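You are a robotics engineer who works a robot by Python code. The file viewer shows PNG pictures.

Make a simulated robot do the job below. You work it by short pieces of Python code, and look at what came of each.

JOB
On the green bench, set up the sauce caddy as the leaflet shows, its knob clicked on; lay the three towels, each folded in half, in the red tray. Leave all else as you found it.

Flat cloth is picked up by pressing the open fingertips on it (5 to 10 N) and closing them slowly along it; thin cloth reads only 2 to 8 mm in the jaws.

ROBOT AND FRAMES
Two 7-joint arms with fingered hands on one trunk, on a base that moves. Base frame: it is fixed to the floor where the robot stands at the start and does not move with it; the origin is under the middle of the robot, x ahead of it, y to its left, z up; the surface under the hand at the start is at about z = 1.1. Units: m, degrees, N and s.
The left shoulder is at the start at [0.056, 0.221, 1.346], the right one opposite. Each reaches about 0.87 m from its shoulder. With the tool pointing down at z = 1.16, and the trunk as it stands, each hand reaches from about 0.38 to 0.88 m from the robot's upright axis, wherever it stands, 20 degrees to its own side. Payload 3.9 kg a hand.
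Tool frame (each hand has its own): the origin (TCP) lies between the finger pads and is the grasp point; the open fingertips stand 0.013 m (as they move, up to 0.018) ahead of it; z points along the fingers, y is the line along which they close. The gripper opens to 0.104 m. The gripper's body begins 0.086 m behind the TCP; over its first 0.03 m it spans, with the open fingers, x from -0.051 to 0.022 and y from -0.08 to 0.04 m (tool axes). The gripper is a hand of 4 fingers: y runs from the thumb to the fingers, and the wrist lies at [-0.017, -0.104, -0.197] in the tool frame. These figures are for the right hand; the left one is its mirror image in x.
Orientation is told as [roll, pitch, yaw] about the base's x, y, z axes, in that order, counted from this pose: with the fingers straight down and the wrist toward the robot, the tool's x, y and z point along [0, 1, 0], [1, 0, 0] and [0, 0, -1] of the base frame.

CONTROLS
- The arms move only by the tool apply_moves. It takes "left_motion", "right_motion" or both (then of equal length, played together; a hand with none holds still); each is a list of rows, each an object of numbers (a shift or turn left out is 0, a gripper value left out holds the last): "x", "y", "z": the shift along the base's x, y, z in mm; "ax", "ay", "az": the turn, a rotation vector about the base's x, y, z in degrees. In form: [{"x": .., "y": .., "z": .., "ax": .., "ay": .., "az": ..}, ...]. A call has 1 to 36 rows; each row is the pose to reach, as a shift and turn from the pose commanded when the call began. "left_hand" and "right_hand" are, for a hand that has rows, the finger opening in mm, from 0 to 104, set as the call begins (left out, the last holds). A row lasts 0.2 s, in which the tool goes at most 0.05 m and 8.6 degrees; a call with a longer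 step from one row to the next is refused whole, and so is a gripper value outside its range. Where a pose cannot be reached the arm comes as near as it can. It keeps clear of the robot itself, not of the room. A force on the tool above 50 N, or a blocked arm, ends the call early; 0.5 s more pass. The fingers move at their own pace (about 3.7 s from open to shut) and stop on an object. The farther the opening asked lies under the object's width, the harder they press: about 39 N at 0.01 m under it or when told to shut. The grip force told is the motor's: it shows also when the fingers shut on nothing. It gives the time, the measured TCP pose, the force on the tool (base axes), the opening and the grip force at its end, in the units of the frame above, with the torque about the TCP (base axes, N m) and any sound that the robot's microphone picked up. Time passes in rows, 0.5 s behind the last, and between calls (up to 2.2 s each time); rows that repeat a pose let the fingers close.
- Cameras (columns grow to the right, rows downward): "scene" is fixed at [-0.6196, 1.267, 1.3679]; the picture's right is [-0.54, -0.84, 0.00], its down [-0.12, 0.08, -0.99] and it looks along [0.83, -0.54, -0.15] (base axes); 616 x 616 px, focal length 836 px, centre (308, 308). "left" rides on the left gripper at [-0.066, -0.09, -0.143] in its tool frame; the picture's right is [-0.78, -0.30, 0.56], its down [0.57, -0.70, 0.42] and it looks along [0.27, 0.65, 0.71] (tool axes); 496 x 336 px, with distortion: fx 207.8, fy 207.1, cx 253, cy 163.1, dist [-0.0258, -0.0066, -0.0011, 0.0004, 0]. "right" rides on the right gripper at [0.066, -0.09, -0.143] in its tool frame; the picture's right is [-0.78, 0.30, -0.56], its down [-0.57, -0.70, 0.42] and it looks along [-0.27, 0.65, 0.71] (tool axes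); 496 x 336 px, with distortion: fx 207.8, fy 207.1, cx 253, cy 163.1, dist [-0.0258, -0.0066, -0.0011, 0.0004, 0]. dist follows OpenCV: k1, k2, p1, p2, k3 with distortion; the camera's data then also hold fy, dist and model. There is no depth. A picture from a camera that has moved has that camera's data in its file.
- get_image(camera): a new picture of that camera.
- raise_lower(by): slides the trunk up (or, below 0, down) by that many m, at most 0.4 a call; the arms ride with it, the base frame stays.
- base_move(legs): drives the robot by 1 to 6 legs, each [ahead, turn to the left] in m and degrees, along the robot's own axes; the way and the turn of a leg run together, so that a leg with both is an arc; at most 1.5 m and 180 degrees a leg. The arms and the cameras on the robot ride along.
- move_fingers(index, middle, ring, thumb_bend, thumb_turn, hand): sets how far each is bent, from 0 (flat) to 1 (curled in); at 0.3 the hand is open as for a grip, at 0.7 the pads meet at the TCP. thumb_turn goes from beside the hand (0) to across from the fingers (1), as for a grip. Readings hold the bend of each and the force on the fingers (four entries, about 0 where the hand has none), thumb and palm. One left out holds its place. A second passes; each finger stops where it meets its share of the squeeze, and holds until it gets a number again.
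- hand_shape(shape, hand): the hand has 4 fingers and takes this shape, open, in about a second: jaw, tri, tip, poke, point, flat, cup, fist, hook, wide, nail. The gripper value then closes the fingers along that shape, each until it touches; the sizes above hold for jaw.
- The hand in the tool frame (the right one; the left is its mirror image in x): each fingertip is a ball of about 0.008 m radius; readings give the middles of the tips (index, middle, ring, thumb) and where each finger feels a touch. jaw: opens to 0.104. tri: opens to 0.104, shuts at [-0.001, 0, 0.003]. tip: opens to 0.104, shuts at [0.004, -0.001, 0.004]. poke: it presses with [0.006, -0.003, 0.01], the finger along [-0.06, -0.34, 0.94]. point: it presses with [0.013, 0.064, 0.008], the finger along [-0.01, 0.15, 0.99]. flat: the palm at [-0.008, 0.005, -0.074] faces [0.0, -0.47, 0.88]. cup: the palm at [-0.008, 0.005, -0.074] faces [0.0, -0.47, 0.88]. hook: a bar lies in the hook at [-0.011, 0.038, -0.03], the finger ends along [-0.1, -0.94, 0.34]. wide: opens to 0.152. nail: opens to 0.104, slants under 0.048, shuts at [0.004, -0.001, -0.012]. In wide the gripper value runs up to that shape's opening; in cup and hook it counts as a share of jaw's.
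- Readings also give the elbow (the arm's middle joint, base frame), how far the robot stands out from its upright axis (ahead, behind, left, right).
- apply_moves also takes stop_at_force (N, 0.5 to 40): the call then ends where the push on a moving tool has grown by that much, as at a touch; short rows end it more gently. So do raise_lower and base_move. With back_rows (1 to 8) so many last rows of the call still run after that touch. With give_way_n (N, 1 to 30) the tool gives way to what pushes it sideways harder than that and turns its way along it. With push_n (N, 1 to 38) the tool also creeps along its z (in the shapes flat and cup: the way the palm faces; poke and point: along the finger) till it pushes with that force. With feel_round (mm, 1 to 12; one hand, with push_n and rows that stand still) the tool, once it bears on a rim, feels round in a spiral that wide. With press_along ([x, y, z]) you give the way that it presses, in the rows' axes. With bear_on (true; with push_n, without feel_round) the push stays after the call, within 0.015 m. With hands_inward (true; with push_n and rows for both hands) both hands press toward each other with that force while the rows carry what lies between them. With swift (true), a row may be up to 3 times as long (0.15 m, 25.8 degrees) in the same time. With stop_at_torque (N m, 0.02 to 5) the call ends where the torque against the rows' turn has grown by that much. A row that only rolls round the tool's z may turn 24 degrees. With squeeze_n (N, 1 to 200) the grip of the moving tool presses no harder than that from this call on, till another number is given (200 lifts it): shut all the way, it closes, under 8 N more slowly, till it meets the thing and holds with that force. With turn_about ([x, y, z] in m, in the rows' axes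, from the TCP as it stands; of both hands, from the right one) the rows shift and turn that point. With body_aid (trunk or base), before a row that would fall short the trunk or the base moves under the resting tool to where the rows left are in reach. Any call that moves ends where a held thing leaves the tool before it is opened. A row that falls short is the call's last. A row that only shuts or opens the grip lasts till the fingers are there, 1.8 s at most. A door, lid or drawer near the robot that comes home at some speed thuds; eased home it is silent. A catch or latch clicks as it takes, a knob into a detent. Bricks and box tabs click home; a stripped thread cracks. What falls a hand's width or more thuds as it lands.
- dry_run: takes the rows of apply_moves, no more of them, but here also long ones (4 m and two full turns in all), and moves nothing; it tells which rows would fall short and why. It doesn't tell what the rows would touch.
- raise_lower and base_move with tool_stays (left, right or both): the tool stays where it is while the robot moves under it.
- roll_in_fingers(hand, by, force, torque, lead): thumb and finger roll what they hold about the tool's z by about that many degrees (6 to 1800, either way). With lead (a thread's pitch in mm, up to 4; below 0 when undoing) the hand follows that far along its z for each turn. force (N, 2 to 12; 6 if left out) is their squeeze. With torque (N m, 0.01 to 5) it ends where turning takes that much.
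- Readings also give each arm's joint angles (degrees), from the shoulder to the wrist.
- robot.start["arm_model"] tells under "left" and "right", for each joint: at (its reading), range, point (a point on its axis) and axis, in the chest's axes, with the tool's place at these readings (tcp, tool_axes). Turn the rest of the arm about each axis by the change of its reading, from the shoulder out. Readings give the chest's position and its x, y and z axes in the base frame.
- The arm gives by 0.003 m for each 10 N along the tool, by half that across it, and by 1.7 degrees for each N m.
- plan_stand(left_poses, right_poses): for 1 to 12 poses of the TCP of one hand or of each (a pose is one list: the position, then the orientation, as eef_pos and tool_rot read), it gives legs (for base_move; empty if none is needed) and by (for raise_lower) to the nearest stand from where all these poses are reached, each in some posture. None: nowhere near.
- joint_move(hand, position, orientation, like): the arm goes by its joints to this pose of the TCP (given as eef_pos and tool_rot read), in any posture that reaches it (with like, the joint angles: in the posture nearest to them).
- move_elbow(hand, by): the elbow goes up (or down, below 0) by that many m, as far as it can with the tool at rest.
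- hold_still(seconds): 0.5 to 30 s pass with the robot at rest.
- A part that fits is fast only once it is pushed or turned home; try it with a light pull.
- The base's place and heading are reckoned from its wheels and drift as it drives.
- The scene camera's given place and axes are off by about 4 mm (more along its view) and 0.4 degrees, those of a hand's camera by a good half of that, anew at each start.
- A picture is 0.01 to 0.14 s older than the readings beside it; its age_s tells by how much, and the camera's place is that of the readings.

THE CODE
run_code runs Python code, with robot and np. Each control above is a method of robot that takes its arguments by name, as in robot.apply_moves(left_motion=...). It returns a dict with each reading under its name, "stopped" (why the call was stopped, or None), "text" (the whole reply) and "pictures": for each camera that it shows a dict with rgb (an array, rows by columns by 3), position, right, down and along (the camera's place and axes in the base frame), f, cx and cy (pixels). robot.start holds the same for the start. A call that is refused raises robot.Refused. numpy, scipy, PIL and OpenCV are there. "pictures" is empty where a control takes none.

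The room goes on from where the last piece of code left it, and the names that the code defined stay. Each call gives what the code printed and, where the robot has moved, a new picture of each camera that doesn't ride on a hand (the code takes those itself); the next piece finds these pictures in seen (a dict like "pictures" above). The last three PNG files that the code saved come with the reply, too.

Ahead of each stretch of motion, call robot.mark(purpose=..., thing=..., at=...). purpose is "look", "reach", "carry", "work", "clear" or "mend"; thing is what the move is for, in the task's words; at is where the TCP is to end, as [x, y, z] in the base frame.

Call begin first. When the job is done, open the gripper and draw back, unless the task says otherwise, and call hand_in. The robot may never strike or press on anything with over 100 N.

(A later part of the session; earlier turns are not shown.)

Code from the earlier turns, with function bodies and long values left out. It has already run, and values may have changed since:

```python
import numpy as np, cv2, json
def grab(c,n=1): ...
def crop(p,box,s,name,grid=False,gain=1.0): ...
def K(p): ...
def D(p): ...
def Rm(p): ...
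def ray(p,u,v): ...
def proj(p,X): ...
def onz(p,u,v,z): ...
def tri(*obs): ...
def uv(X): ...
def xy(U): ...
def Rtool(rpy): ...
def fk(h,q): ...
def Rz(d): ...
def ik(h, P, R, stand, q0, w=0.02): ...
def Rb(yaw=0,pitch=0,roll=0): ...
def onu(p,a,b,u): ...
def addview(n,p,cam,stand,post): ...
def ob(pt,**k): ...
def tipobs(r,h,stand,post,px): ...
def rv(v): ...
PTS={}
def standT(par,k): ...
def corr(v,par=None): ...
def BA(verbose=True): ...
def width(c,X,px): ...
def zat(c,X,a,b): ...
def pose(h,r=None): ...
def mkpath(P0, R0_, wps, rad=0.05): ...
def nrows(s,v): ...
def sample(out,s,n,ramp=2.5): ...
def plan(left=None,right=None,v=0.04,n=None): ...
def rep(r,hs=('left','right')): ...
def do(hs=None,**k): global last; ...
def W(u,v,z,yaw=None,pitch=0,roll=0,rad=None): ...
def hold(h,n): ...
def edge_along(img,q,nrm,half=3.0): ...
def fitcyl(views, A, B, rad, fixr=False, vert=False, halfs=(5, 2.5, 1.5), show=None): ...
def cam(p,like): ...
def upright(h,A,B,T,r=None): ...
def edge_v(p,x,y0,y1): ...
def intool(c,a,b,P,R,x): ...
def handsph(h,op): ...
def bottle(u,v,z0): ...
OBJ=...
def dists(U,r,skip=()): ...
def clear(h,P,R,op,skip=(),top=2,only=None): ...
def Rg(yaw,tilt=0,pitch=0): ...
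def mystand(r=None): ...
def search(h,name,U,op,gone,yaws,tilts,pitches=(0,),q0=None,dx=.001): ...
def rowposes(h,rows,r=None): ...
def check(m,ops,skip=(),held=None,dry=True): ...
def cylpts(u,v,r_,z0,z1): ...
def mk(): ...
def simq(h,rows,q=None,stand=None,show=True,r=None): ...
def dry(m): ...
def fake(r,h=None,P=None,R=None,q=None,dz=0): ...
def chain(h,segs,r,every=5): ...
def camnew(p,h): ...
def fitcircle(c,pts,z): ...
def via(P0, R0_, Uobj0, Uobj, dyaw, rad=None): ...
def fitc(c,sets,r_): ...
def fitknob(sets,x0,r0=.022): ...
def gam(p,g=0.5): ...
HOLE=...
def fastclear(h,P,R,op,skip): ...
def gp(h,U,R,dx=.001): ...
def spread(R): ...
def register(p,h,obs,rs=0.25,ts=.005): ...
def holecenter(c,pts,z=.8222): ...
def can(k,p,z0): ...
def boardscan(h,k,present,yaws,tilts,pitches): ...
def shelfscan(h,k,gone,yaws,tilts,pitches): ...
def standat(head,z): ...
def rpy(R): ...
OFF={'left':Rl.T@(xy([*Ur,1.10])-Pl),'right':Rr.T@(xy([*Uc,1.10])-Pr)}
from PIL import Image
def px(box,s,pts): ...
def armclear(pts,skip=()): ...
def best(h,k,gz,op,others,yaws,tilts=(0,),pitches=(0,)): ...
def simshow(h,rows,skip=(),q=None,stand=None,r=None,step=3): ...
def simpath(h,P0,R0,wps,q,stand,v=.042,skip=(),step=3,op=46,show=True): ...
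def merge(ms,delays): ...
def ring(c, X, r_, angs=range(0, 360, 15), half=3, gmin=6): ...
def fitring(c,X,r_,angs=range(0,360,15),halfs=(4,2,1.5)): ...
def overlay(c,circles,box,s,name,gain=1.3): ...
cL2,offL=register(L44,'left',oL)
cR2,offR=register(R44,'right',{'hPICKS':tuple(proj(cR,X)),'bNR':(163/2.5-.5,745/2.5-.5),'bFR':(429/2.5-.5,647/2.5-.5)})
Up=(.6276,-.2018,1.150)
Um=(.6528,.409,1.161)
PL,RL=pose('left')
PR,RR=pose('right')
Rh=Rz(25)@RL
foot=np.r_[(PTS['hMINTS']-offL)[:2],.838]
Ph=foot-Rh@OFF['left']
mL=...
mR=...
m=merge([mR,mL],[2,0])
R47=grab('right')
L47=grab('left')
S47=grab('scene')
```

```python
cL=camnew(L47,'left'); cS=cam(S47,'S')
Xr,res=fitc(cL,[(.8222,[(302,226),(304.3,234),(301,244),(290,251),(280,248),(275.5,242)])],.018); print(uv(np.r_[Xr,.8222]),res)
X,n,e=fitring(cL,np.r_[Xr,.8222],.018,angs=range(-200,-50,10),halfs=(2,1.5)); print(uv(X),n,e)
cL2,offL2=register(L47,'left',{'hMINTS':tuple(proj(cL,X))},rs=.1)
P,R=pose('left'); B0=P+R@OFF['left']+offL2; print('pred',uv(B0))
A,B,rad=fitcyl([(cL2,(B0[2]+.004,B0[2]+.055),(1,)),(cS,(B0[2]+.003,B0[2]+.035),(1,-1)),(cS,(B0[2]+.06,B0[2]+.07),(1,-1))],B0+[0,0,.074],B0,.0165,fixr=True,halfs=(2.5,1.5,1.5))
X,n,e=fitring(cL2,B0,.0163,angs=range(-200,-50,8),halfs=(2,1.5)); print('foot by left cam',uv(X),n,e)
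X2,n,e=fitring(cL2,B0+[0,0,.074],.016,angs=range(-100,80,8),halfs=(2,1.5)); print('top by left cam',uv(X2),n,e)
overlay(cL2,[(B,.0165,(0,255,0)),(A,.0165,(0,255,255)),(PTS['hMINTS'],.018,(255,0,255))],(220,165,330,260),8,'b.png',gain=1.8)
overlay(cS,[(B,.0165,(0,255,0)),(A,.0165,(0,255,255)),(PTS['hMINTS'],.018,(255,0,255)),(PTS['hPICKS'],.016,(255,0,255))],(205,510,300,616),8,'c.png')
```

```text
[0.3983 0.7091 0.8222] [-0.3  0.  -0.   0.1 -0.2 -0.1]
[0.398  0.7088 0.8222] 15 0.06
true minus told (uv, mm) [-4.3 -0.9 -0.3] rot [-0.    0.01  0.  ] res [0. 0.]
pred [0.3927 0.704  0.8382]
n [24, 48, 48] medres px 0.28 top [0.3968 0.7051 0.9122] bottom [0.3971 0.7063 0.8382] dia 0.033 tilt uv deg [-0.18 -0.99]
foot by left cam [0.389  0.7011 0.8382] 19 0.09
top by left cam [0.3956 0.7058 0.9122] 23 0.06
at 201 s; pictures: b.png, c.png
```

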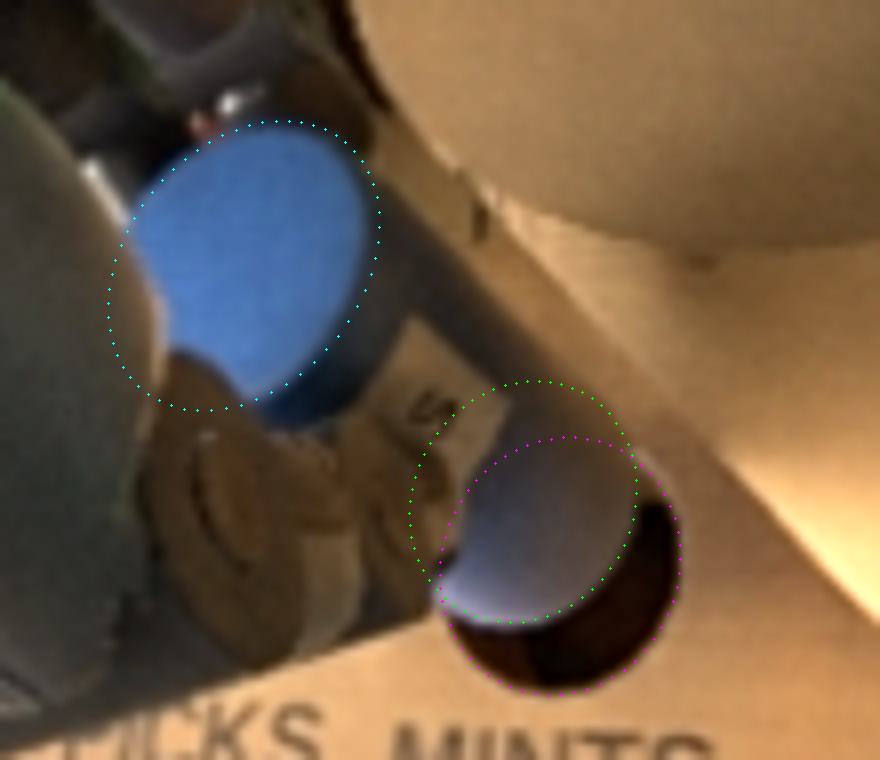

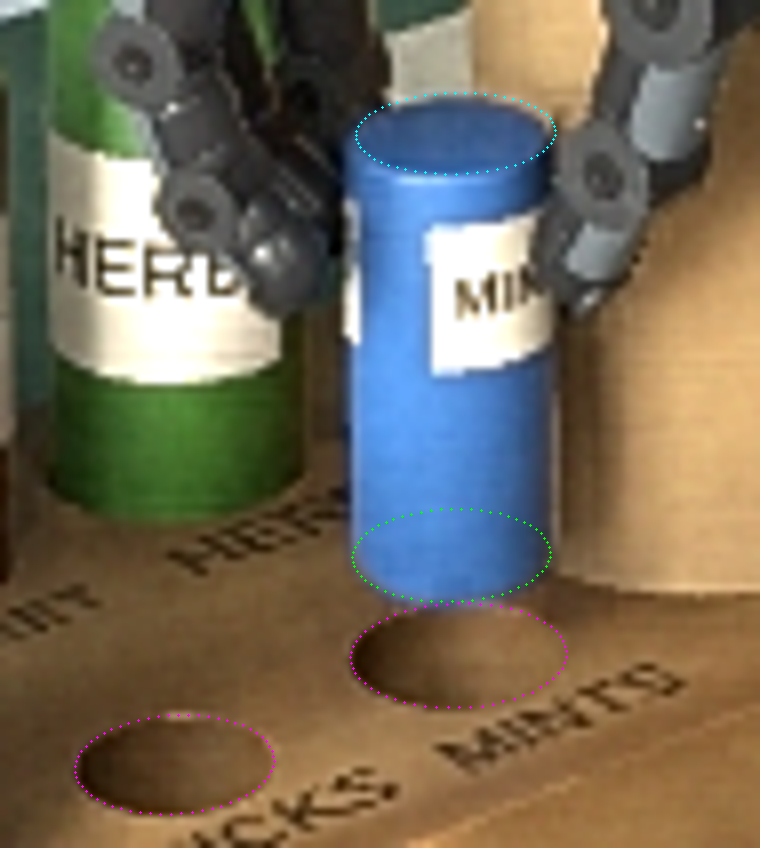

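```python
B=xy([.3964,.7064,.8382]); A=xy([.3966,.7063,.9122])
Pn,Rn=upright('left',A,B,PTS['hMINTS']); print(uv(Pn),rpy(Rn))
m=plan(left=[(Pn+[0,0,.829],Rn,.002),(Pn+[0,0,.786],Rn)],v=.005)
robot.mark(purpose='carry',thing='MINTS tin',at=(Pn+[0,0,.793]).tolist())
do(**m,stop_at_force=4)
print('foot z',pose('left')[0][2]-Pn[2])
S48=grab('scene'); crop(S48,(190,500,320,616),7,'c.png',gain=1.2); crop(S48,(270,260,350,350),9,'b.png',grid=10)
```

```text
[0.3942 0.7059 0.0641] [-5.44, -6.01, 33.01]
t 204.2 stopped: stopped in row 12 (left hand): the force on the tool changed by as much as was asked; the commanded pose now lies on the row's line, as far along as the tool got
left joints allow a turn about the tool's z of: [360.0, -140.0]
stopped in row 12 (left hand): the force on the tool changed by as much as was asked; the commanded pose now lies on the row's line, as far along as the tool got
left uv [0.3942 0.7068 0.8571] rot [-5.3, -5.8, 32.9] F [-0.3, -0.3, -0.1] T [0.04, -0.07, 0.01] gap 0.0283 grip 10.2 ff [6.1, 2.6, 0.0, 0.1, 8.3, 0.0]
   q [49.9, 49.6, -87.4, 101.7, 8.7, -43.6, 89.7] elbow [-0.04  0.79  1.17] tips [[-0.0087, 0.0208, 0.0039], [0.0106, 0.0224, 0.0042], [0.0306, 0.0172, -0.0002], [-0.0003, -0.0219, 0.0024]]
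chest [-0.0484, 0.3032, 1.2834]
foot z 0.7929954452866526
at 204 s; pictures: scene, c.png, b.png
```

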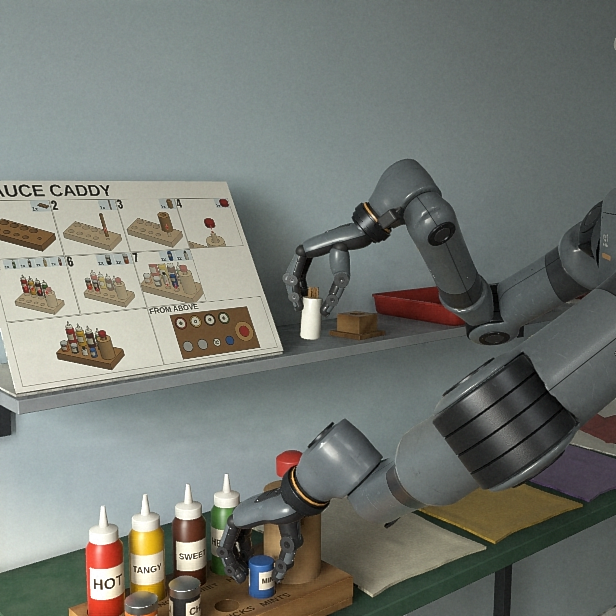

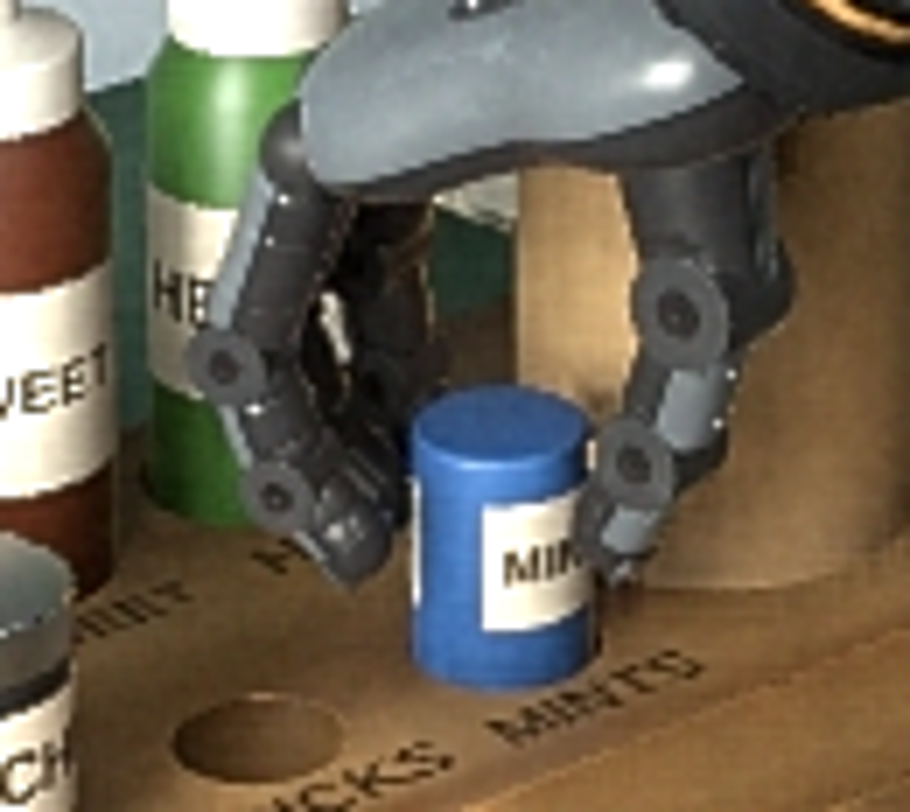

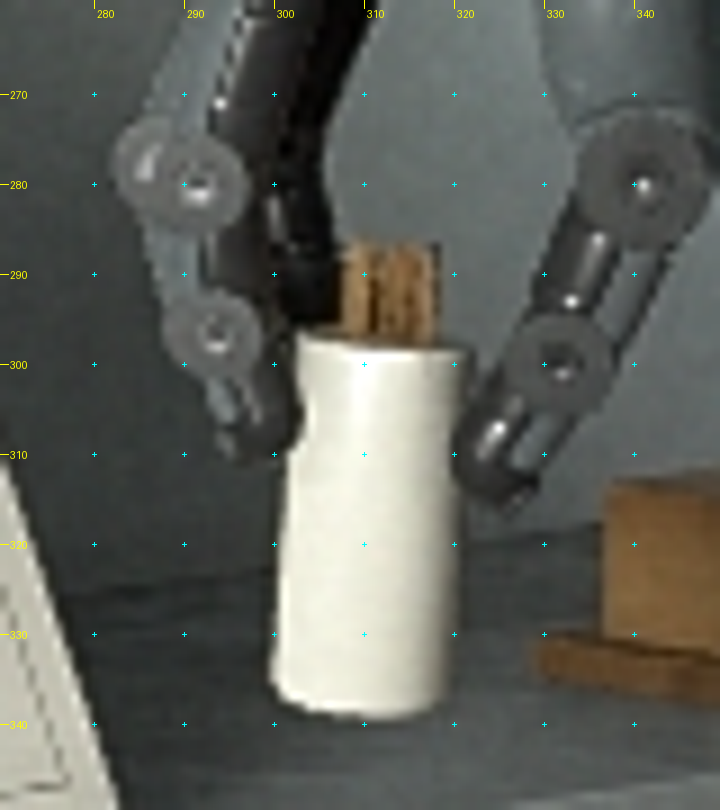

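```python
OBJ['mints']=can('mints',HOLE['mints'],.792); OBJ['picks']=can('picks',HOLE['picks'],.792)
VT=-.015
TW={'white':(.5145,.4125),'yellow':(.512,.131),'purple':(.510,-.151)}
def keyposes(k,hw=.095,yl=-12,yr=12):
    u,v=TW[k]; y0=(8,20) if k=='white' else (yl,yr)
    K=[((u,v,.79),0,y0),((.48,v,.90),-5,y0),((.455,v+(VT-v)*.15,1.0),-15,y0),((.45,v+(VT-v)*.7,1.15),-28,(yl,yr)),((.47,VT,1.32),-38,(yl,yr)),((.60,VT,1.33),-35,(yl,yr)),((.71,VT,1.27),-28,(yl,yr)),((.64,VT,1.18),-22,(yl,yr)),((.57,VT,1.13),-20,(yl,yr))]
    return {h:[(xy([U[0],U[1]+s*hw,U[2]]),Rg(y[i],0,p)) for U,p,y in K] for i,(h,s) in enumerate((('left',1),('right',-1)))}
def evalstand(u,v,head,z,show=False,**kw):
    c=xy([u,v,0]); st=(c[0],c[1],head+7.4,z); out={}
    for k in TW:
        KP=keyposes(k,**kw)
        for h in KP:
            q=np.array([15,25,-25,90,15,-60,20.]); E=[];Q=[];C=[]
            for P,R in KP[h]:
                q,e,pts=ik(h,P,R,st,q,w=.03); E.append(e);Q.append(q);C.append(armclear(pts))
                if show: print(k,h,uv(P).round(2),np.round(q),round(e,1),uv(pts[3]).round(2),armclear(pts))
            Q=np.array(Q); out[k[0]+h[0]]=(round(max(E)),int(Q[:,3].min()),int(Q[:,3].max()),int(Q[:,5].min()),int(Q[:,1].min()),min(C)[0])
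    return out
for s in [(-.012,.305,-12,1.284),(-.012,.305,-20,1.284),(-.012,.305,-28,1.284),(-.012,.305,-20,1.22),(-.012,.13,0,1.284),(-.06,.13,0,1.284),(-.06,.2,-8,1.284)]:
    print(s,evalstand(*s))
```

```text
(-0.012, 0.305, -12, 1.284) {'wl': (0, 63, 140, -98, -20, 48), 'wr': (1, 70, 141, -109, -20, 92), 'yl': (0, 63, 119, -98, -20, 99), 'yr': (0, 75, 138, -72, 24, 99), 'pl': (24, 28, 120, -96, -20, 104), 'pr': (0, 57, 129, -73, 34, 62)}
(-0.012, 0.305, -20, 1.284) {'wl': (8, 73, 141, -98, -20, 49), 'wr': (0, 62, 138, -85, -9, 92), 'yl': (0, 74, 124, -101, -15, 99), 'yr': (0, 64, 133, -73, 18, 99), 'pl': (2, 19, 123, -112, -20, 101), 'pr': (0, 44, 125, -75, 26, 62)}
(-0.012, 0.305, -28, 1.284) {'wl': (26, 82, 141, -97, -20, 50), 'wr': (0, 46, 132, -82, -17, 92), 'yl': (0, 83, 130, -105, -10, 99), 'yr': (0, 48, 127, -73, 10, 99), 'pl': (0, 35, 117, -112, -11, 90), 'pr': (4, 21, 120, -56, 20, 62)}
(-0.012, 0.305, -20, 1.22) {'wl': (29, 69, 141, -104, -20, 46), 'wr': (0, 56, 138, -95, -6, 92), 'yl': (0, 71, 130, -110, -11, 95), 'yr': (0, 57, 133, -83, 20, 99), 'pl': (0, 37, 107, -112, -18, 95), 'pr': (0, 58, 122, -80, 29, 62)}
(-0.012, 0.13, 0, 1.284) {'wl': (7, 80, 141, -96, -20, 50), 'wr': (21, 53, 141, -112, -20, 92), 'yl': (0, 82, 136, -101, -10, 99), 'yr': (41, 94, 141, -112, -20, 99), 'pl': (0, 52, 127, -101, -15, 100), 'pr': (28, 94, 141, -52, 40, 62)}
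(-0.06, 0.13, 0, 1.284) {'wl': (0, 70, 140, -98, 3, 50), 'wr': (0, 38, 141, -98, -17, 92), 'yl': (0, 69, 130, -96, -4, 99), 'yr': (6, 83, 141, -106, -20, 99), 'pl': (0, 37, 121, -96, -17, 100), 'pr': (0, 85, 141, -57, 38, 62)}
(-0.06, 0.2, -8, 1.284) {'wl': (0, 69, 138, -99, -3, 50), 'wr': (0, 45, 139, -89, -15, 92), 'yl': (0, 68, 125, -97, -8, 99), 'yr': (0, 74, 139, -81, 14, 99), 'pl': (0, 22, 118, -101, -20, 101), 'pr': (0, 69, 134, -73, 34, 62)}
at 204 s; pictures: none, as the robot has not moved
```

```python
def shoulder(h,st):
    return fk(h,np.array([20,20,-20,90,0,-60,0.]))[2][1]@Rz(st[2]).T+[st[0],st[1],st[3]]
for j4 in (2,20,30,40,130,135,140,144):
    p=fk('right',np.array([20,20,-20,j4,0,-60,0.]))[2]; print(j4,round(np.linalg.norm(p[5]-p[1]),3),end='; ')
print()
def wristp(h,P,R): return P+R@np.array([-.017 if h=='right' else .017,-.104,-.197])
def keyposes(k,hw=.095,yl=-12,yr=12):
    u,v=TW[k]; y0=(5,20) if k=='white' else (yl,yr); f=lambda a: v+(VT-v)*a
    K=[((u,v,.79),0,y0),((.48,v,.89),-3,y0),((.462,f(.1),.98),-6,y0),((.46,f(.5),1.02),-10,y0),((.46,f(.9),1.1),-15,(yl,yr)),((.46,VT,1.2),-22,(yl,yr)),((.49,VT,1.31),-30,(yl,yr)),((.60,VT,1.33),-30,(yl,yr)),((.71,VT,1.27),-28,(yl,yr)),((.64,VT,1.18),-22,(yl,yr)),((.57,VT,1.13),-20,(yl,yr))]
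    return {h:[(xy([U[0],U[1]+s*hw,U[2]]),Rg(y[i],0,p)) for U,p,y in K] for i,(h,s) in enumerate((('left',1),('right',-1)))}
WP={(k,h):np.array([wristp(h,*a) for a in keyposes(k)[h]]) for k in TW for h in ('left','right')}
res=[]
for u in np.arange(-.14,.011,.02):
    for v in np.arange(.06,.32,.02):
        for head in range(-30,11,4):
            for z in (1.2,1.24,1.284,1.32,1.36):
                c=xy([u,v,0]); st=(c[0],c[1],head+7.4,z); S={h:shoulder(h,st) for h in ('left','right')} if False else None
                C=Rz(st[2]); o=np.array([st[0],st[1],st[3]])
                if 'SH' not in globals(): SH={h:fk(h,np.array([20,20,-20,90,0,-60,0.]))[2][1] for h in ('left','right')}
                d=np.concatenate([np.linalg.norm(W_-(SH[h]@C.T+o),axis=1) for (k,h),W_ in WP.items()])
                res.append((round(min(d.min()-.30,.665-d.max()),3),round(u,2),round(v,2),head,z,round(d.min(),3),round(d.max(),3)))
res.sort(reverse=True)
for r_ in res[:12]: print(r_)
print([r_ for r_ in res if r_[4]==1.284 and r_[2]>=.22][:6]); print([r_ for r_ in res if r_[2]>=.3 and r_[1]>-.03][:4])
```

```text
2 0.634; 20 0.634; 30 0.627; 40 0.616; 130 0.33; 135 0.306; 140 0.283; 144 0.264; 
(np.float64(0.041), np.float64(-0.1), np.float64(0.14), -2, 1.2, np.float64(0.343), np.float64(0.624))
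(np.float64(0.04), np.float64(-0.1), np.float64(0.12), -2, 1.2, np.float64(0.34), np.float64(0.624))
(np.float64(0.038), np.float64(-0.1), np.float64(0.14), -2, 1.24, np.float64(0.346), np.float64(0.627))
(np.float64(0.037), np.float64(-0.1), np.float64(0.1), 2, 1.2, np.float64(0.337), np.float64(0.626))
(np.float64(0.036), np.float64(-0.1), np.float64(0.18), -6, 1.2, np.float64(0.336), np.float64(0.624))
(np.float64(0.034), np.float64(-0.1), np.float64(0.16), -2, 1.2, np.float64(0.347), np.float64(0.631))
(np.float64(0.034), np.float64(-0.1), np.float64(0.16), -6, 1.24, np.float64(0.334), np.float64(0.631))
(np.float64(0.033), np.float64(-0.08), np.float64(0.18), -2, 1.2, np.float64(0.333), np.float64(0.622))
(np.float64(0.033), np.float64(-0.1), np.float64(0.12), 2, 1.2, np.float64(0.337), np.float64(0.632))
(np.float64(0.032), np.float64(-0.1), np.float64(0.12), 2, 1.24, np.float64(0.332), np.float64(0.626))
(np.float64(0.031), np.float64(-0.08), np.float64(0.16), -2, 1.24, np.float64(0.331), np.float64(0.623))
(np.float64(0.031), np.float64(-0.1), np.float64(0.2), -6, 1.2, np.float64(0.342), np.float64(0.634))
[(np.float64(0.013), np.float64(-0.1), np.float64(0.22), -14, 1.284, np.float64(0.329), np.float64(0.652)), (np.float64(0.012), np.float64(-0.08), np.float64(0.22), -14, 1.284, np.float64(0.312), np.float64(0.641)), (np.float64(0.011), np.float64(-0.08), np.float64(0.24), -14, 1.284, np.float64(0.314), np.float64(0.654)), (np.float64(0.011), np.float64(-0.08), np.float64(0.22), -10, 1.284, np.float64(0.327), np.float64(0.654)), (np.float64(0.01), np.float64(-0.06), np.float64(0.22), -10, 1.284, np.float64(0.31), np.float64(0.643)), (np.float64(0.009), np.float64(-0.06), np.float64(0.22), -6, 1.284, np.float64(0.323), np.float64(0.656))]
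[(np.float64(-0.018), np.float64(-0.02), np.float64(0.3), -22, 1.36, np.float64(0.282), np.float64(0.68)), (np.float64(-0.021), np.float64(-0.02), np.float64(0.3), -2, 1.2, np.float64(0.279), np.float64(0.675)), (np.float64(-0.022), np.float64(-0.02), np.float64(0.3), -14, 1.32, np.float64(0.278), np.float64(0.685)), (np.float64(-0.023), np.float64(0.0), np.float64(0.3), -18, 1.36, np.float64(0.277), np.float64(0.685))]
at 204 s; pictures: none, as the robot has not moved
```

```python
res=[]
for u in np.arange(-.12,.011,.02):
    for v in np.arange(.06,.32,.02):
        for head in range(-30,11,3):
            for z in (1.16,1.2,1.24,1.284,1.32):
                c=xy([u,v,0]); C=Rz(head+7.4); o=np.array([c[0],c[1],z])
                d=np.concatenate([np.linalg.norm(W_-(SH[h]@C.T+o),axis=1) for (k,h),W_ in WP.items()])
                res.append((round(float(min(d.min()-.275,.63-d.max())),3),round(float(u),2),round(float(v),2),head,z,round(float(d.min()),3),round(float(d.max()),3)))
res.sort(reverse=True)
for r_ in res[:10]: print(r_)
print([r_ for r_ in res if r_[4]==1.284][:6])
print([r_ for r_ in res if r_[2]>=.2][:6])
for s in [res[0][1:5],[r_ for r_ in res if r_[4]==1.284][0][1:5]]: print(s,evalstand(*s))
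```

```text
(0.033, -0.06, 0.1, 0, 1.16, 0.308, 0.597)
(0.032, -0.06, 0.14, 0, 1.2, 0.307, 0.597)
(0.03, -0.06, 0.16, -3, 1.2, 0.305, 0.593)
(0.03, -0.06, 0.12, 0, 1.2, 0.305, 0.589)
(0.03, -0.08, 0.16, -6, 1.2, 0.312, 0.6)
(0.029, -0.06, 0.1, 0, 1.2, 0.305, 0.601)
(0.028, -0.06, 0.08, 3, 1.16, 0.305, 0.602)
(0.028, -0.06, 0.08, 0, 1.16, 0.307, 0.602)
(0.028, -0.08, 0.14, -3, 1.2, 0.32, 0.602)
(0.027, -0.06, 0.14, -3, 1.24, 0.303, 0.603)
[(0.015, -0.04, 0.16, -3, 1.284, 0.294, 0.615), (0.013, -0.04, 0.14, -3, 1.284, 0.288, 0.609), (0.012, -0.04, 0.18, -6, 1.284, 0.293, 0.618), (0.012, -0.04, 0.16, -6, 1.284, 0.287, 0.608), (0.01, -0.06, 0.18, -9, 1.284, 0.299, 0.62), (0.009, -0.04, 0.12, -3, 1.284, 0.284, 0.621)]
[(0.022, -0.06, 0.2, -6, 1.2, 0.305, 0.608), (0.021, -0.04, 0.2, -3, 1.2, 0.296, 0.607), (0.018, -0.04, 0.2, -3, 1.16, 0.293, 0.608), (0.018, -0.06, 0.2, -9, 1.2, 0.293, 0.6), (0.017, -0.06, 0.22, -9, 1.2, 0.292, 0.612), (0.017, -0.06, 0.2, -6, 1.16, 0.303, 0.613)]
(-0.06, 0.1, 0, 1.16) {'wl': (0, 66, 137, -112, 17, 45), 'wr': (0, 57, 136, -112, -16, 92), 'yl': (0, 66, 131, -112, 7, 99), 'yr': (0, 77, 137, -112, 14, 96), 'pl': (0, 60, 118, -112, -17, 97), 'pr': (0, 79, 139, -101, 38, 56)}
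(-0.04, 0.16, -3, 1.284) {'wl': (0, 75, 133, -105, -1, 45), 'wr': (0, 49, 141, -104, -14, 92), 'yl': (0, 74, 124, -104, -7, 99), 'yr': (0, 87, 141, -104, 13, 99), 'pl': (0, 39, 121, -104, -18, 100), 'pr': (0, 84, 141, -104, 13, 56)}
at 204 s; pictures: none, as the robot has not moved
```

```python
pics={k:v for k,v in globals().items() if isinstance(v,dict) and 'rgb' in v and 'position' in v and v['rgb'].shape[1]==496 and k[0] in 'LR' and k[1:].isdigit()}
print(list(pics))
us=np.arange(.5,-1.3,-.004); vs=np.arange(1.8,-1.0,-.004); UU,VV=np.meshgrid(us,vs,indexing='ij')
G=np.stack([UU.ravel(),VV.ravel(),0*UU.ravel()],1)@Rz(7.4).T
def warp(c,G,shape):
    x=(G-c['position'])@Rm(c).T; ok=x[:,2]>.05; a=x[:,0]/np.where(ok,x[:,2],1); b=x[:,1]/np.where(ok,x[:,2],1); r2=a*a+b*b
    Kk=K(c); d=np.ravel(D(c)); k=1+d[0]*r2+d[1]*r2*r2
    X=Kk[0,0]*(a*k+2*d[2]*a*b+d[3]*(r2+2*a*a))+Kk[0,2]; Y=Kk[1,1]*(b*k+d[2]*(r2+2*b*b)+2*d[3]*a*b)+Kk[1,2]
    ok&=(r2<2.6)&(X>0)&(X<c['rgb'].shape[1]-1)&(Y>0)&(Y<c['rgb'].shape[0]-1)
    im=cv2.remap(c['rgb'],X.reshape(shape).astype(np.float32),Y.reshape(shape).astype(np.float32),cv2.INTER_CUBIC); return im*ok.reshape(shape)[...,None].astype(np.uint8),ok.reshape(shape)
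sc=[]
for k,c in pics.items():
    im,ok=warp(c,G,UU.shape); sc.append((int((ok&(UU<-.1)&(UU>-.7)&(VV<.6)&(VV>-.3)).sum()),k))
sc.sort(reverse=True); print(sc[:6])
Image.fromarray(np.vstack([np.hstack([warp(pics[k],G,UU.shape)[0] for _,k in sc[i:i+2]]) for i in (0,2)])).save('a.png')
for k in TW:
    rr=[]
    for head in range(-40,21,3):
        for z in (1.12,1.16,1.2,1.24,1.284,1.32,1.36,1.4):
            c=xy([-.012,.305,0]); C=Rz(head+7.4); o=np.array([c[0],c[1],z]); d=np.concatenate([np.linalg.norm(WP[k,h]-(SH[h]@C.T+o),axis=1) for h in ('left','right')])
            rr.append((round(float(min(d.min()-.275,.63-d.max())),3),head,z))
    print(k,sorted(rr,reverse=True)[:4])
```

```text
['L0', 'L1', 'R1', 'L2', 'R3', 'R4', 'L4', 'R5', 'L5', 'L6', 'L7', 'R7', 'L8', 'L9', 'L10', 'L11', 'L12', 'L13', 'L14', 'L15', 'L16', 'L17', 'L18', 'L19', 'L20', 'L21', 'L23', 'L24', 'L25', 'L27', 'L28', 'L29', 'L31', 'L32', 'L33', 'R35', 'L36', 'R36', 'L37', 'R37', 'L38', 'R38', 'R39', 'R40', 'L40', 'R41', 'L41', 'R42', 'L42', 'R43', 'L43', 'R44', 'L44', 'R45', 'L45', 'R46', 'L46', 'R47', 'L47']
[(0, 'R7'), (0, 'R5'), (0, 'R47'), (0, 'R46'), (0, 'R45'), (0, 'R44')]
white [(0.043, -7, 1.36), (0.034, -4, 1.4), (0.033, -4, 1.36), (0.033, -7, 1.4)]
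yellow [(0.058, -13, 1.36), (0.057, -10, 1.36), (0.056, -10, 1.4), (0.054, -13, 1.32)]
purple [(0.006, -19, 1.2), (0.006, -22, 1.24), (0.004, -13, 1.16), (0.003, -16, 1.16)]
at 204 s; pictures: a.png
```

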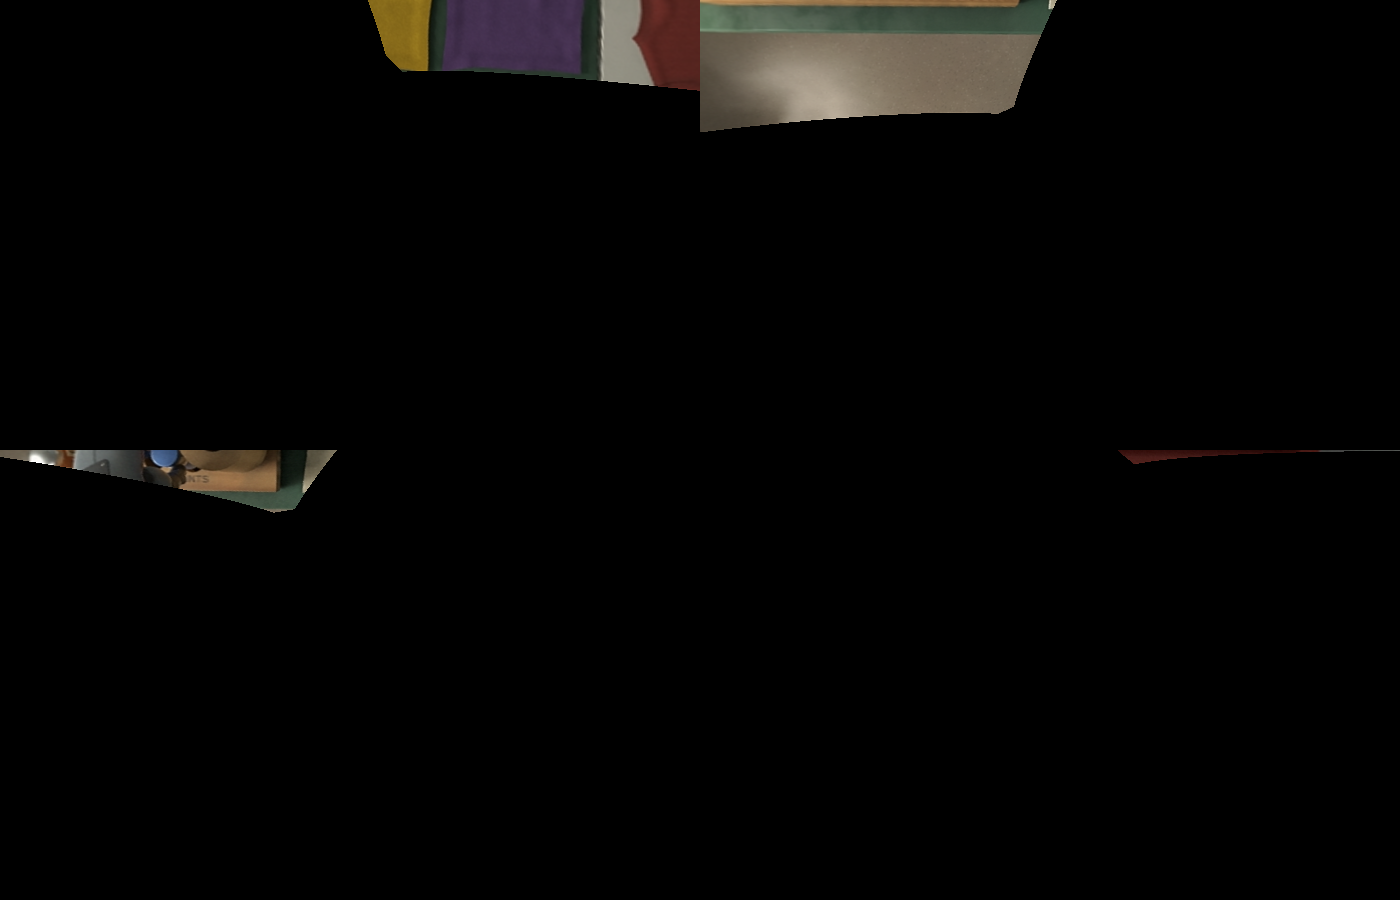

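```python
OBJ['picks']=can('picks',(.1,.1),.1)
PL,RL=pose('left'); PR,RR=pose('right')
Rh=Rg(17,0,-6); foot=np.r_[(PTS['hPICKS']-offR)[:2],.838]; Ph=foot-Rh@OFF['right']
mL=plan(left=[(PL+[0,0,.05],RL,.02),(xy([.31,.76,.98]),Rg(32,-3,-6),.06),(xy([.13,.90,.98]),Rg(49,0,-4))],v=.04)
mR=plan(right=[(xy([.42,.65,1.15]),Rg(28,0,-8),.06),(xy([.38,.762,1.03]),Rg(19,0,-6),.06),(Ph+[0,0,.03],Rh,.02),(Ph,Rh)],v=.034)
m=merge([mR,mL],[3,0])
check(m,{'right':23,'left':43},held=('right',cylpts(*uv(PR+RR@OFF['right'])[:2],.016,PR[2]-.054,PR[2]+.01)))
simshow('right',m['right_motion']); simshow('left',m['left_motion'])
```

```text
left 19 rows; clearance [(0, 3.4, 'mints', 'thumb'), (1, 13.7, 'mints', 'thumb')]
right 19 rows; clearance [(17, 19.9, 'sweet', 'middle'), (18, 18.9, 'sweet', 'middle')]
  held [(16, np.float64(20.5), 'mints'), (17, np.float64(20.6), 'mints'), (18, np.float64(14.5), 'board')]
hand-hand min 0.091
every row is in reach
    (0, [36, 46, -27, 136, 25, -105, 60], np.float64(0.0), [0.44, 0.16, 1.14], (24, 'trayF'), [0.506, 0.52, 1.18])
    (3, [37, 46, -28, 135, 25, -105, 61], np.float64(0.0), [0.44, 0.16, 1.14], (23, 'trayF'), [0.502, 0.526, 1.179])
    (6, [53, 42, -47, 128, 27, -108, 78], np.float64(0.0), [0.46, 0.23, 1.18], (48, 'shelf'), [0.455, 0.597, 1.162])
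    (9, [69, 34, -66, 114, 33, -104, 95], np.float64(0.0), [0.46, 0.3, 1.23], (86, 'holder'), [0.411, 0.676, 1.121])
    (12, [76, 21, -79, 95, 36, -97, 107], np.float64(0.0), [0.43, 0.36, 1.23], (114, 'shelf'), [0.388, 0.741, 1.048])
    (15, [72, 13, -86, 80, 32, -88, 111], np.float64(0.0), [0.39, 0.38, 1.2], (111, 'shelf'), [0.391, 0.761, 0.951])
    (18, [68, 9, -91, 71, 29, -82, 113], np.float64(0.0), [0.38, 0.39, 1.17], (89, 'post'), [0.396, 0.761, 0.891])
    (18, [68, 9, -91, 71, 29, -82, 113], np.float64(0.0), [0.38, 0.39, 1.17], (89, 'post'), [0.396, 0.761, 0.891])
   worst arm ((22, 'trayF'), 4) max err 0.0
    (0, [50, 50, -87, 103, 10, -44, 89], np.float64(0.0), [-0.04, 0.79, 1.17], (100, 'post'), [0.394, 0.707, 0.865])
    (3, [48, 65, -78, 121, 17, -53, 83], np.float64(0.0), [-0.1, 0.81, 1.21], (180, 'post'), [0.348, 0.736, 0.947])
    (6, [27, 81, -56, 132, 21, -54, 78], np.float64(0.0), [-0.2, 0.79, 1.24], (278, 'post'), [0.253, 0.804, 0.98])
    (9, [12, 101, -47, 132, 21, -40, 89], np.float64(0.0), [-0.25, 0.77, 1.32], (365, 'post'), [0.156, 0.88, 0.98])
    (12, [9, 107, -47, 130, 20, -36, 93], np.float64(0.0), [-0.25, 0.76, 1.35], (389, 'post'), [0.13, 0.9, 0.98])
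    (15, [9, 107, -47, 130, 20, -36, 93], np.float64(0.0), [-0.25, 0.76, 1.35], (389, 'post'), [0.13, 0.9, 0.98])
    (18, [9, 107, -47, 130, 20, -36, 93], np.float64(0.0), [-0.25, 0.76, 1.35], (389, 'post'), [0.13, 0.9, 0.98])
    (18, [9, 107, -47, 130, 20, -36, 93], np.float64(0.0), [-0.25, 0.76, 1.35], (389, 'post'), [0.13, 0.9, 0.98])
   worst arm ((100, 'post'), 0) max err 0.0
at 204 s; pictures: scene
```

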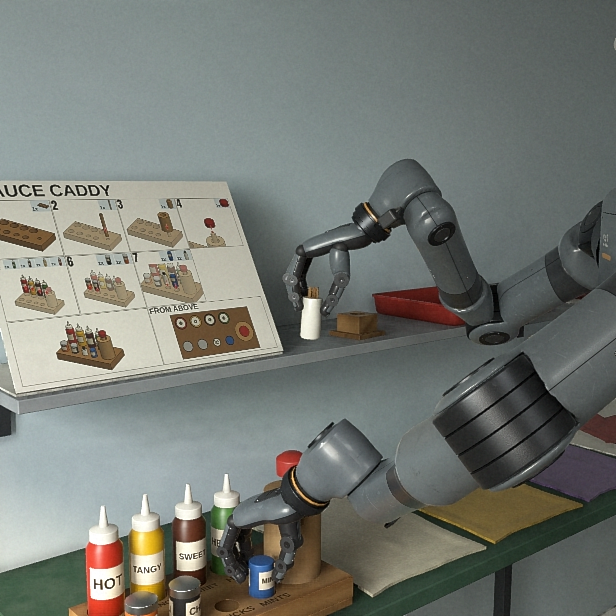

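```python
mL=plan(left=[(PL+[0,0,.05],RL,.02),(xy([.32,.77,1.0]),Rg(32,-3,-6),.06),(xy([.125,.90,1.06]),Rg(49,0,-4))],v=.04)
m=merge([mR,mL],[3,0])
check(m,{'right':23,'left':43})
robot.mark(purpose='clear',thing='MINTS tin',at=xy([.125,.90,1.06]).tolist())
do(**hold('left',1),left_hand=44)
robot.mark(purpose='carry',thing='PICKS cup',at=Ph.tolist())
do(**m)
R49=grab('right'); L49=grab('left'); S49=grab('scene')
crop(R49,(130,130,330,336),4,'a.png',grid=10,gain=1.2); Image.fromarray(L49['rgb']).resize((992,672),Image.BICUBIC).save('b.png'); crop(S49,(170,500,300,616),8,'c.png',grid=10,gain=1.2)
```

```text
left 19 rows; clearance [(0, 3.4, 'mints', 'thumb'), (1, 12.8, 'mints', 'thumb')]
right 19 rows; clearance [(17, 19.9, 'sweet', 'middle'), (18, 18.9, 'sweet', 'middle')]
hand-hand min 0.094
every row is in reach
t 205.5 stopped: None
left joints allow a turn about the tool's z of: [360.0, -140.0]
left uv [0.394  0.7068 0.857 ] rot [-5.3, -5.9, 33.0] F [0.0, -0.3, -0.5] T [0.04, -0.05, 0.03] gap 0.0426 grip 0.1 ff [0.1, 0.0, 0.1, 0.1, 0.0, 0.0]
   q [49.9, 49.6, -87.4, 101.6, 8.6, -43.6, 89.8] elbow [-0.04  0.79  1.17] tips [[-0.0095, 0.0294, 0.0041], [0.0109, 0.0298, 0.0042], [0.0321, 0.0292, 0.0002], [0.0009, -0.0301, 0.0028]]
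chest [-0.0486, 0.3031, 1.2834]
t 209.8 stopped: None
left joints allow a turn about the tool's z of: [20.0, -110.0]
right joints allow a turn about the tool's z of: [30.0, -90.0]
left uv [0.1245 0.9001 1.0599] rot [0.0, -4.4, 56.3] F [0.3, -0.1, 0.2] T [-0.01, 0.05, 0.02] gap 0.0428 grip 0.1 ff [0.1, 0.1, 0.0, 0.0, 0.0, 0.1]
   q [51.9, 119.2, -80.0, 139.6, 36.4, -35.6, 82.2] elbow [-0.27  0.73  1.4 ] tips [[-0.0095, 0.0294, 0.0041], [0.0109, 0.0298, 0.0042], [0.0312, 0.0291, 0.0002], [0.0009, -0.0301, 0.0028]]
right uv [0.3948 0.7609 0.8907] rot [0.0, -6.2, 24.5] F [0.3, 0.2, -0.6] T [-0.04, 0.05, 0.0] gap 0.0227 grip 10.4 ff [5.2, 4.0, 0.0, 0.1, 9.3, 0.0]
   q [55.3, 4.8, -76.2, 67.9, 12.2, -85.5, 102.6] elbow [0.35 0.37 1.12] tips [[0.0076, 0.0175, 0.0038], [-0.011, 0.0187, 0.0035], [-0.0298, 0.0114, -0.0001], [-0.0007, -0.0213, 0.003]]
chest [-0.0488, 0.3033, 1.2833]
at 210 s; pictures: scene, a.png, b.png, c.png
```

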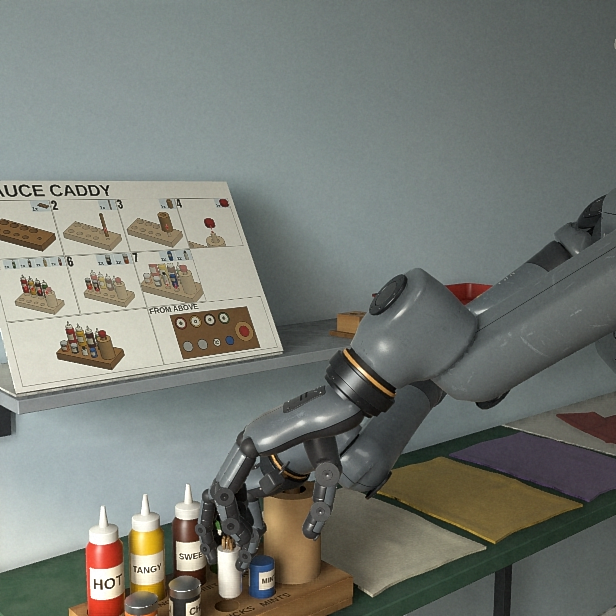

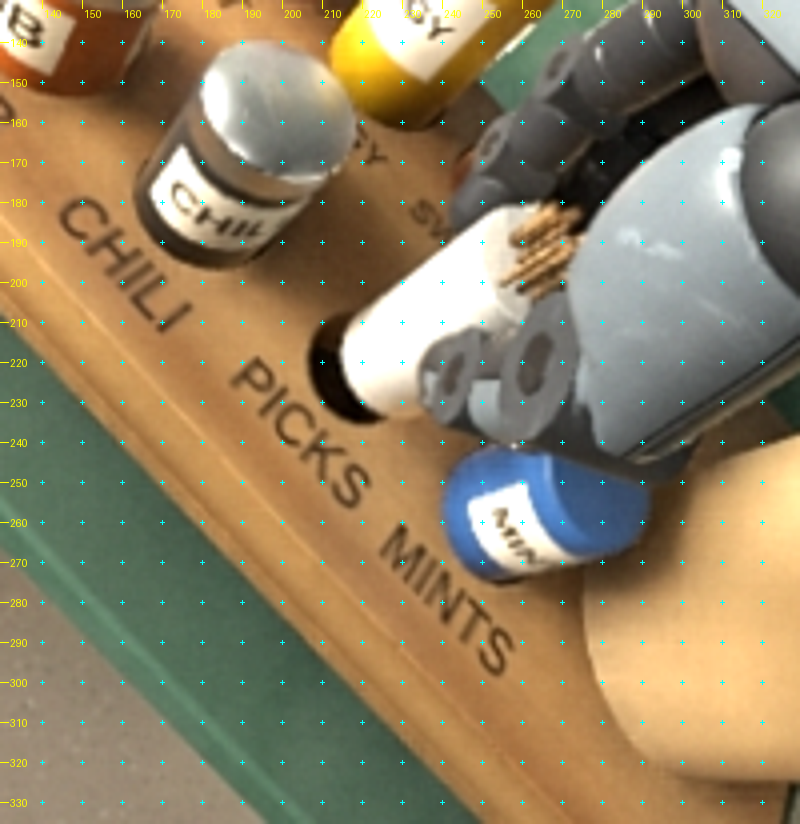

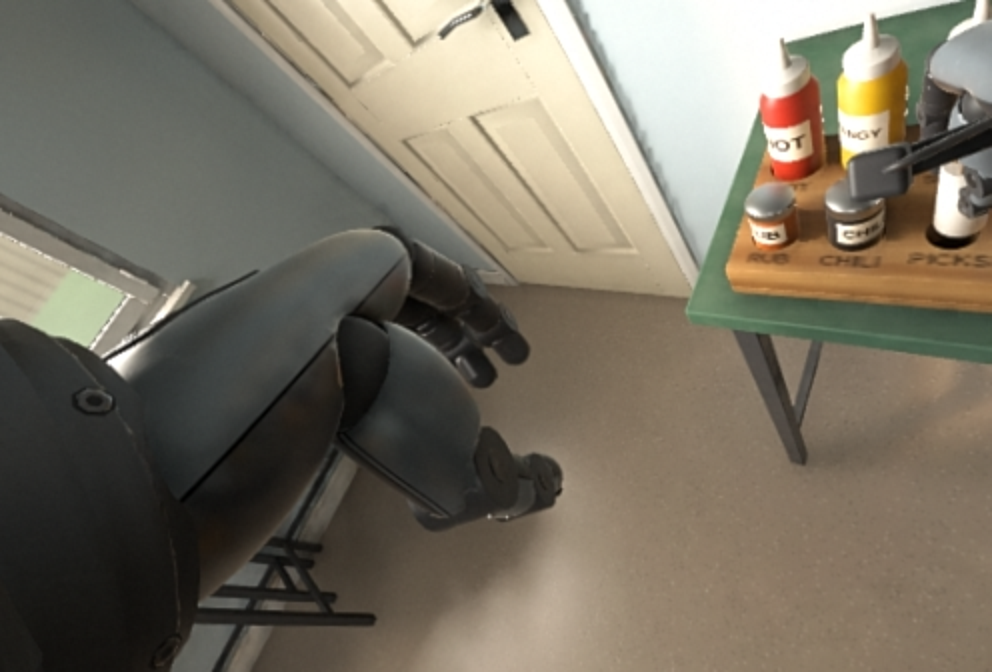

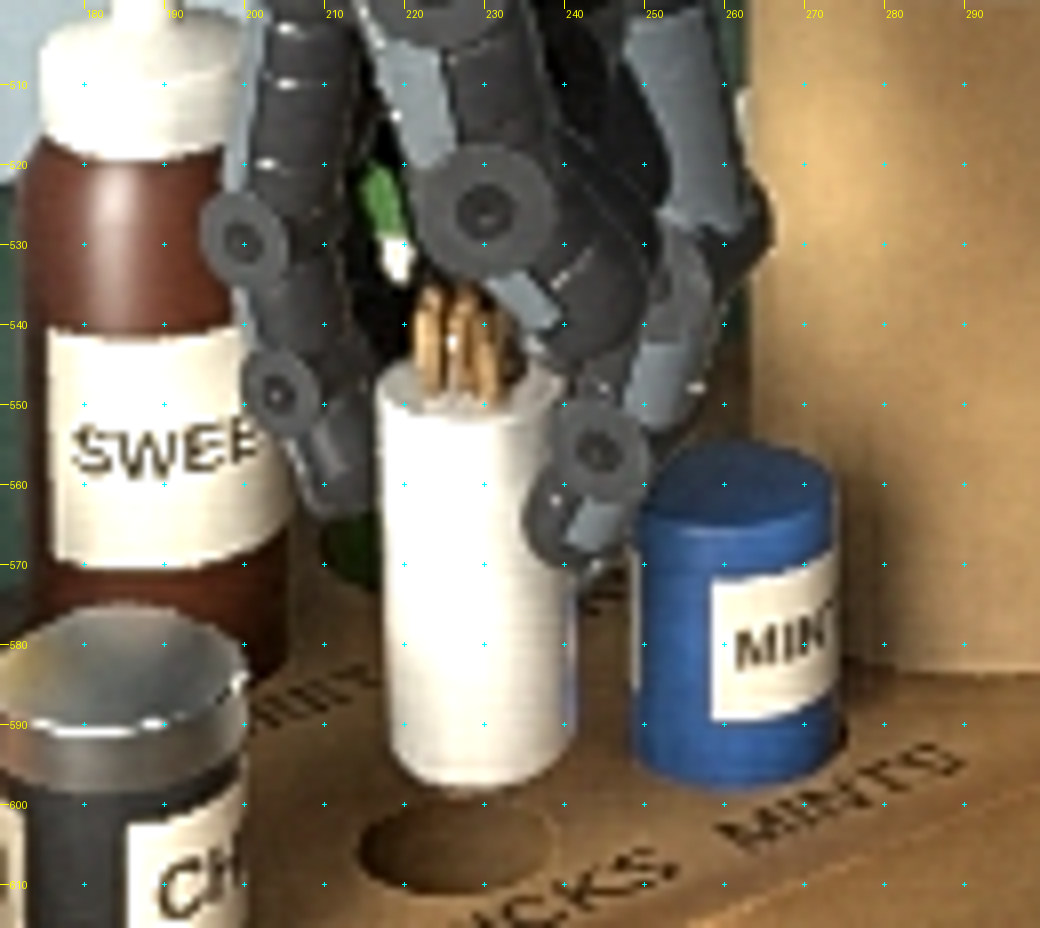

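```python
cR=camnew(R49,'right'); cS=cam(S49,'S')
Xr,res=fitc(cR,[(.8222,[(216,208),(208.7,212),(206.4,220),(210,229.5),(217,234.5),(224,234.5)])],.0162); print(uv(np.r_[Xr,.8222]),res)
X,n,e=fitring(cR,np.r_[Xr,.8222],.0162,angs=range(130,250,10),halfs=(2,1.5)); print(uv(X),n,e)
cR2,offR2=register(R49,'right',{'hPICKS':tuple(proj(cR,X))},rs=.1)
P,R=pose('right'); B0=P+R@OFF['right']+offR2; print('pred',uv(B0))
A,B,rad=fitcyl([(cR2,(B0[2]+.004,B0[2]+.045),(-1,)),(cS,(B0[2]+.003,B0[2]+.025),(1,-1)),(cS,(B0[2]+.03,B0[2]+.055),(1,))],B0+[0,0,.059],B0,.015,fixr=True,halfs=(3,2,1.5),show='a.png')
overlay(cR2,[(B,.015,(0,255,0)),(A,.015,(0,255,255)),(PTS['hPICKS'],.0162,(255,0,255))],(195,170,285,245),10,'b.png',gain=.9)
overlay(cS,[(B,.015,(0,255,0)),(A,.015,(0,255,255)),(PTS['hPICKS'],.016,(255,0,255))],(200,530,260,616),10,'c.png',gain=1)
```

```text
[0.3993 0.7623 0.8222] [-0.8  0.   0.2 -0.1 -0.2 -0.5]
[0.399  0.7622 0.8222] 12 0.06
true minus told (uv, mm) [-4.1  2.5 -0.5] rot [0.   0.01 0.  ] res [-0.1  0. ]
pred [0.3914 0.7628 0.8371]
n [24, 48, 23] medres px 0.15 top [0.389  0.7632 0.8961] bottom [0.39   0.7621 0.8371] dia 0.03 tilt uv deg [-0.96  1.11]
at 210 s; pictures: a.png, b.png, c.png
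```

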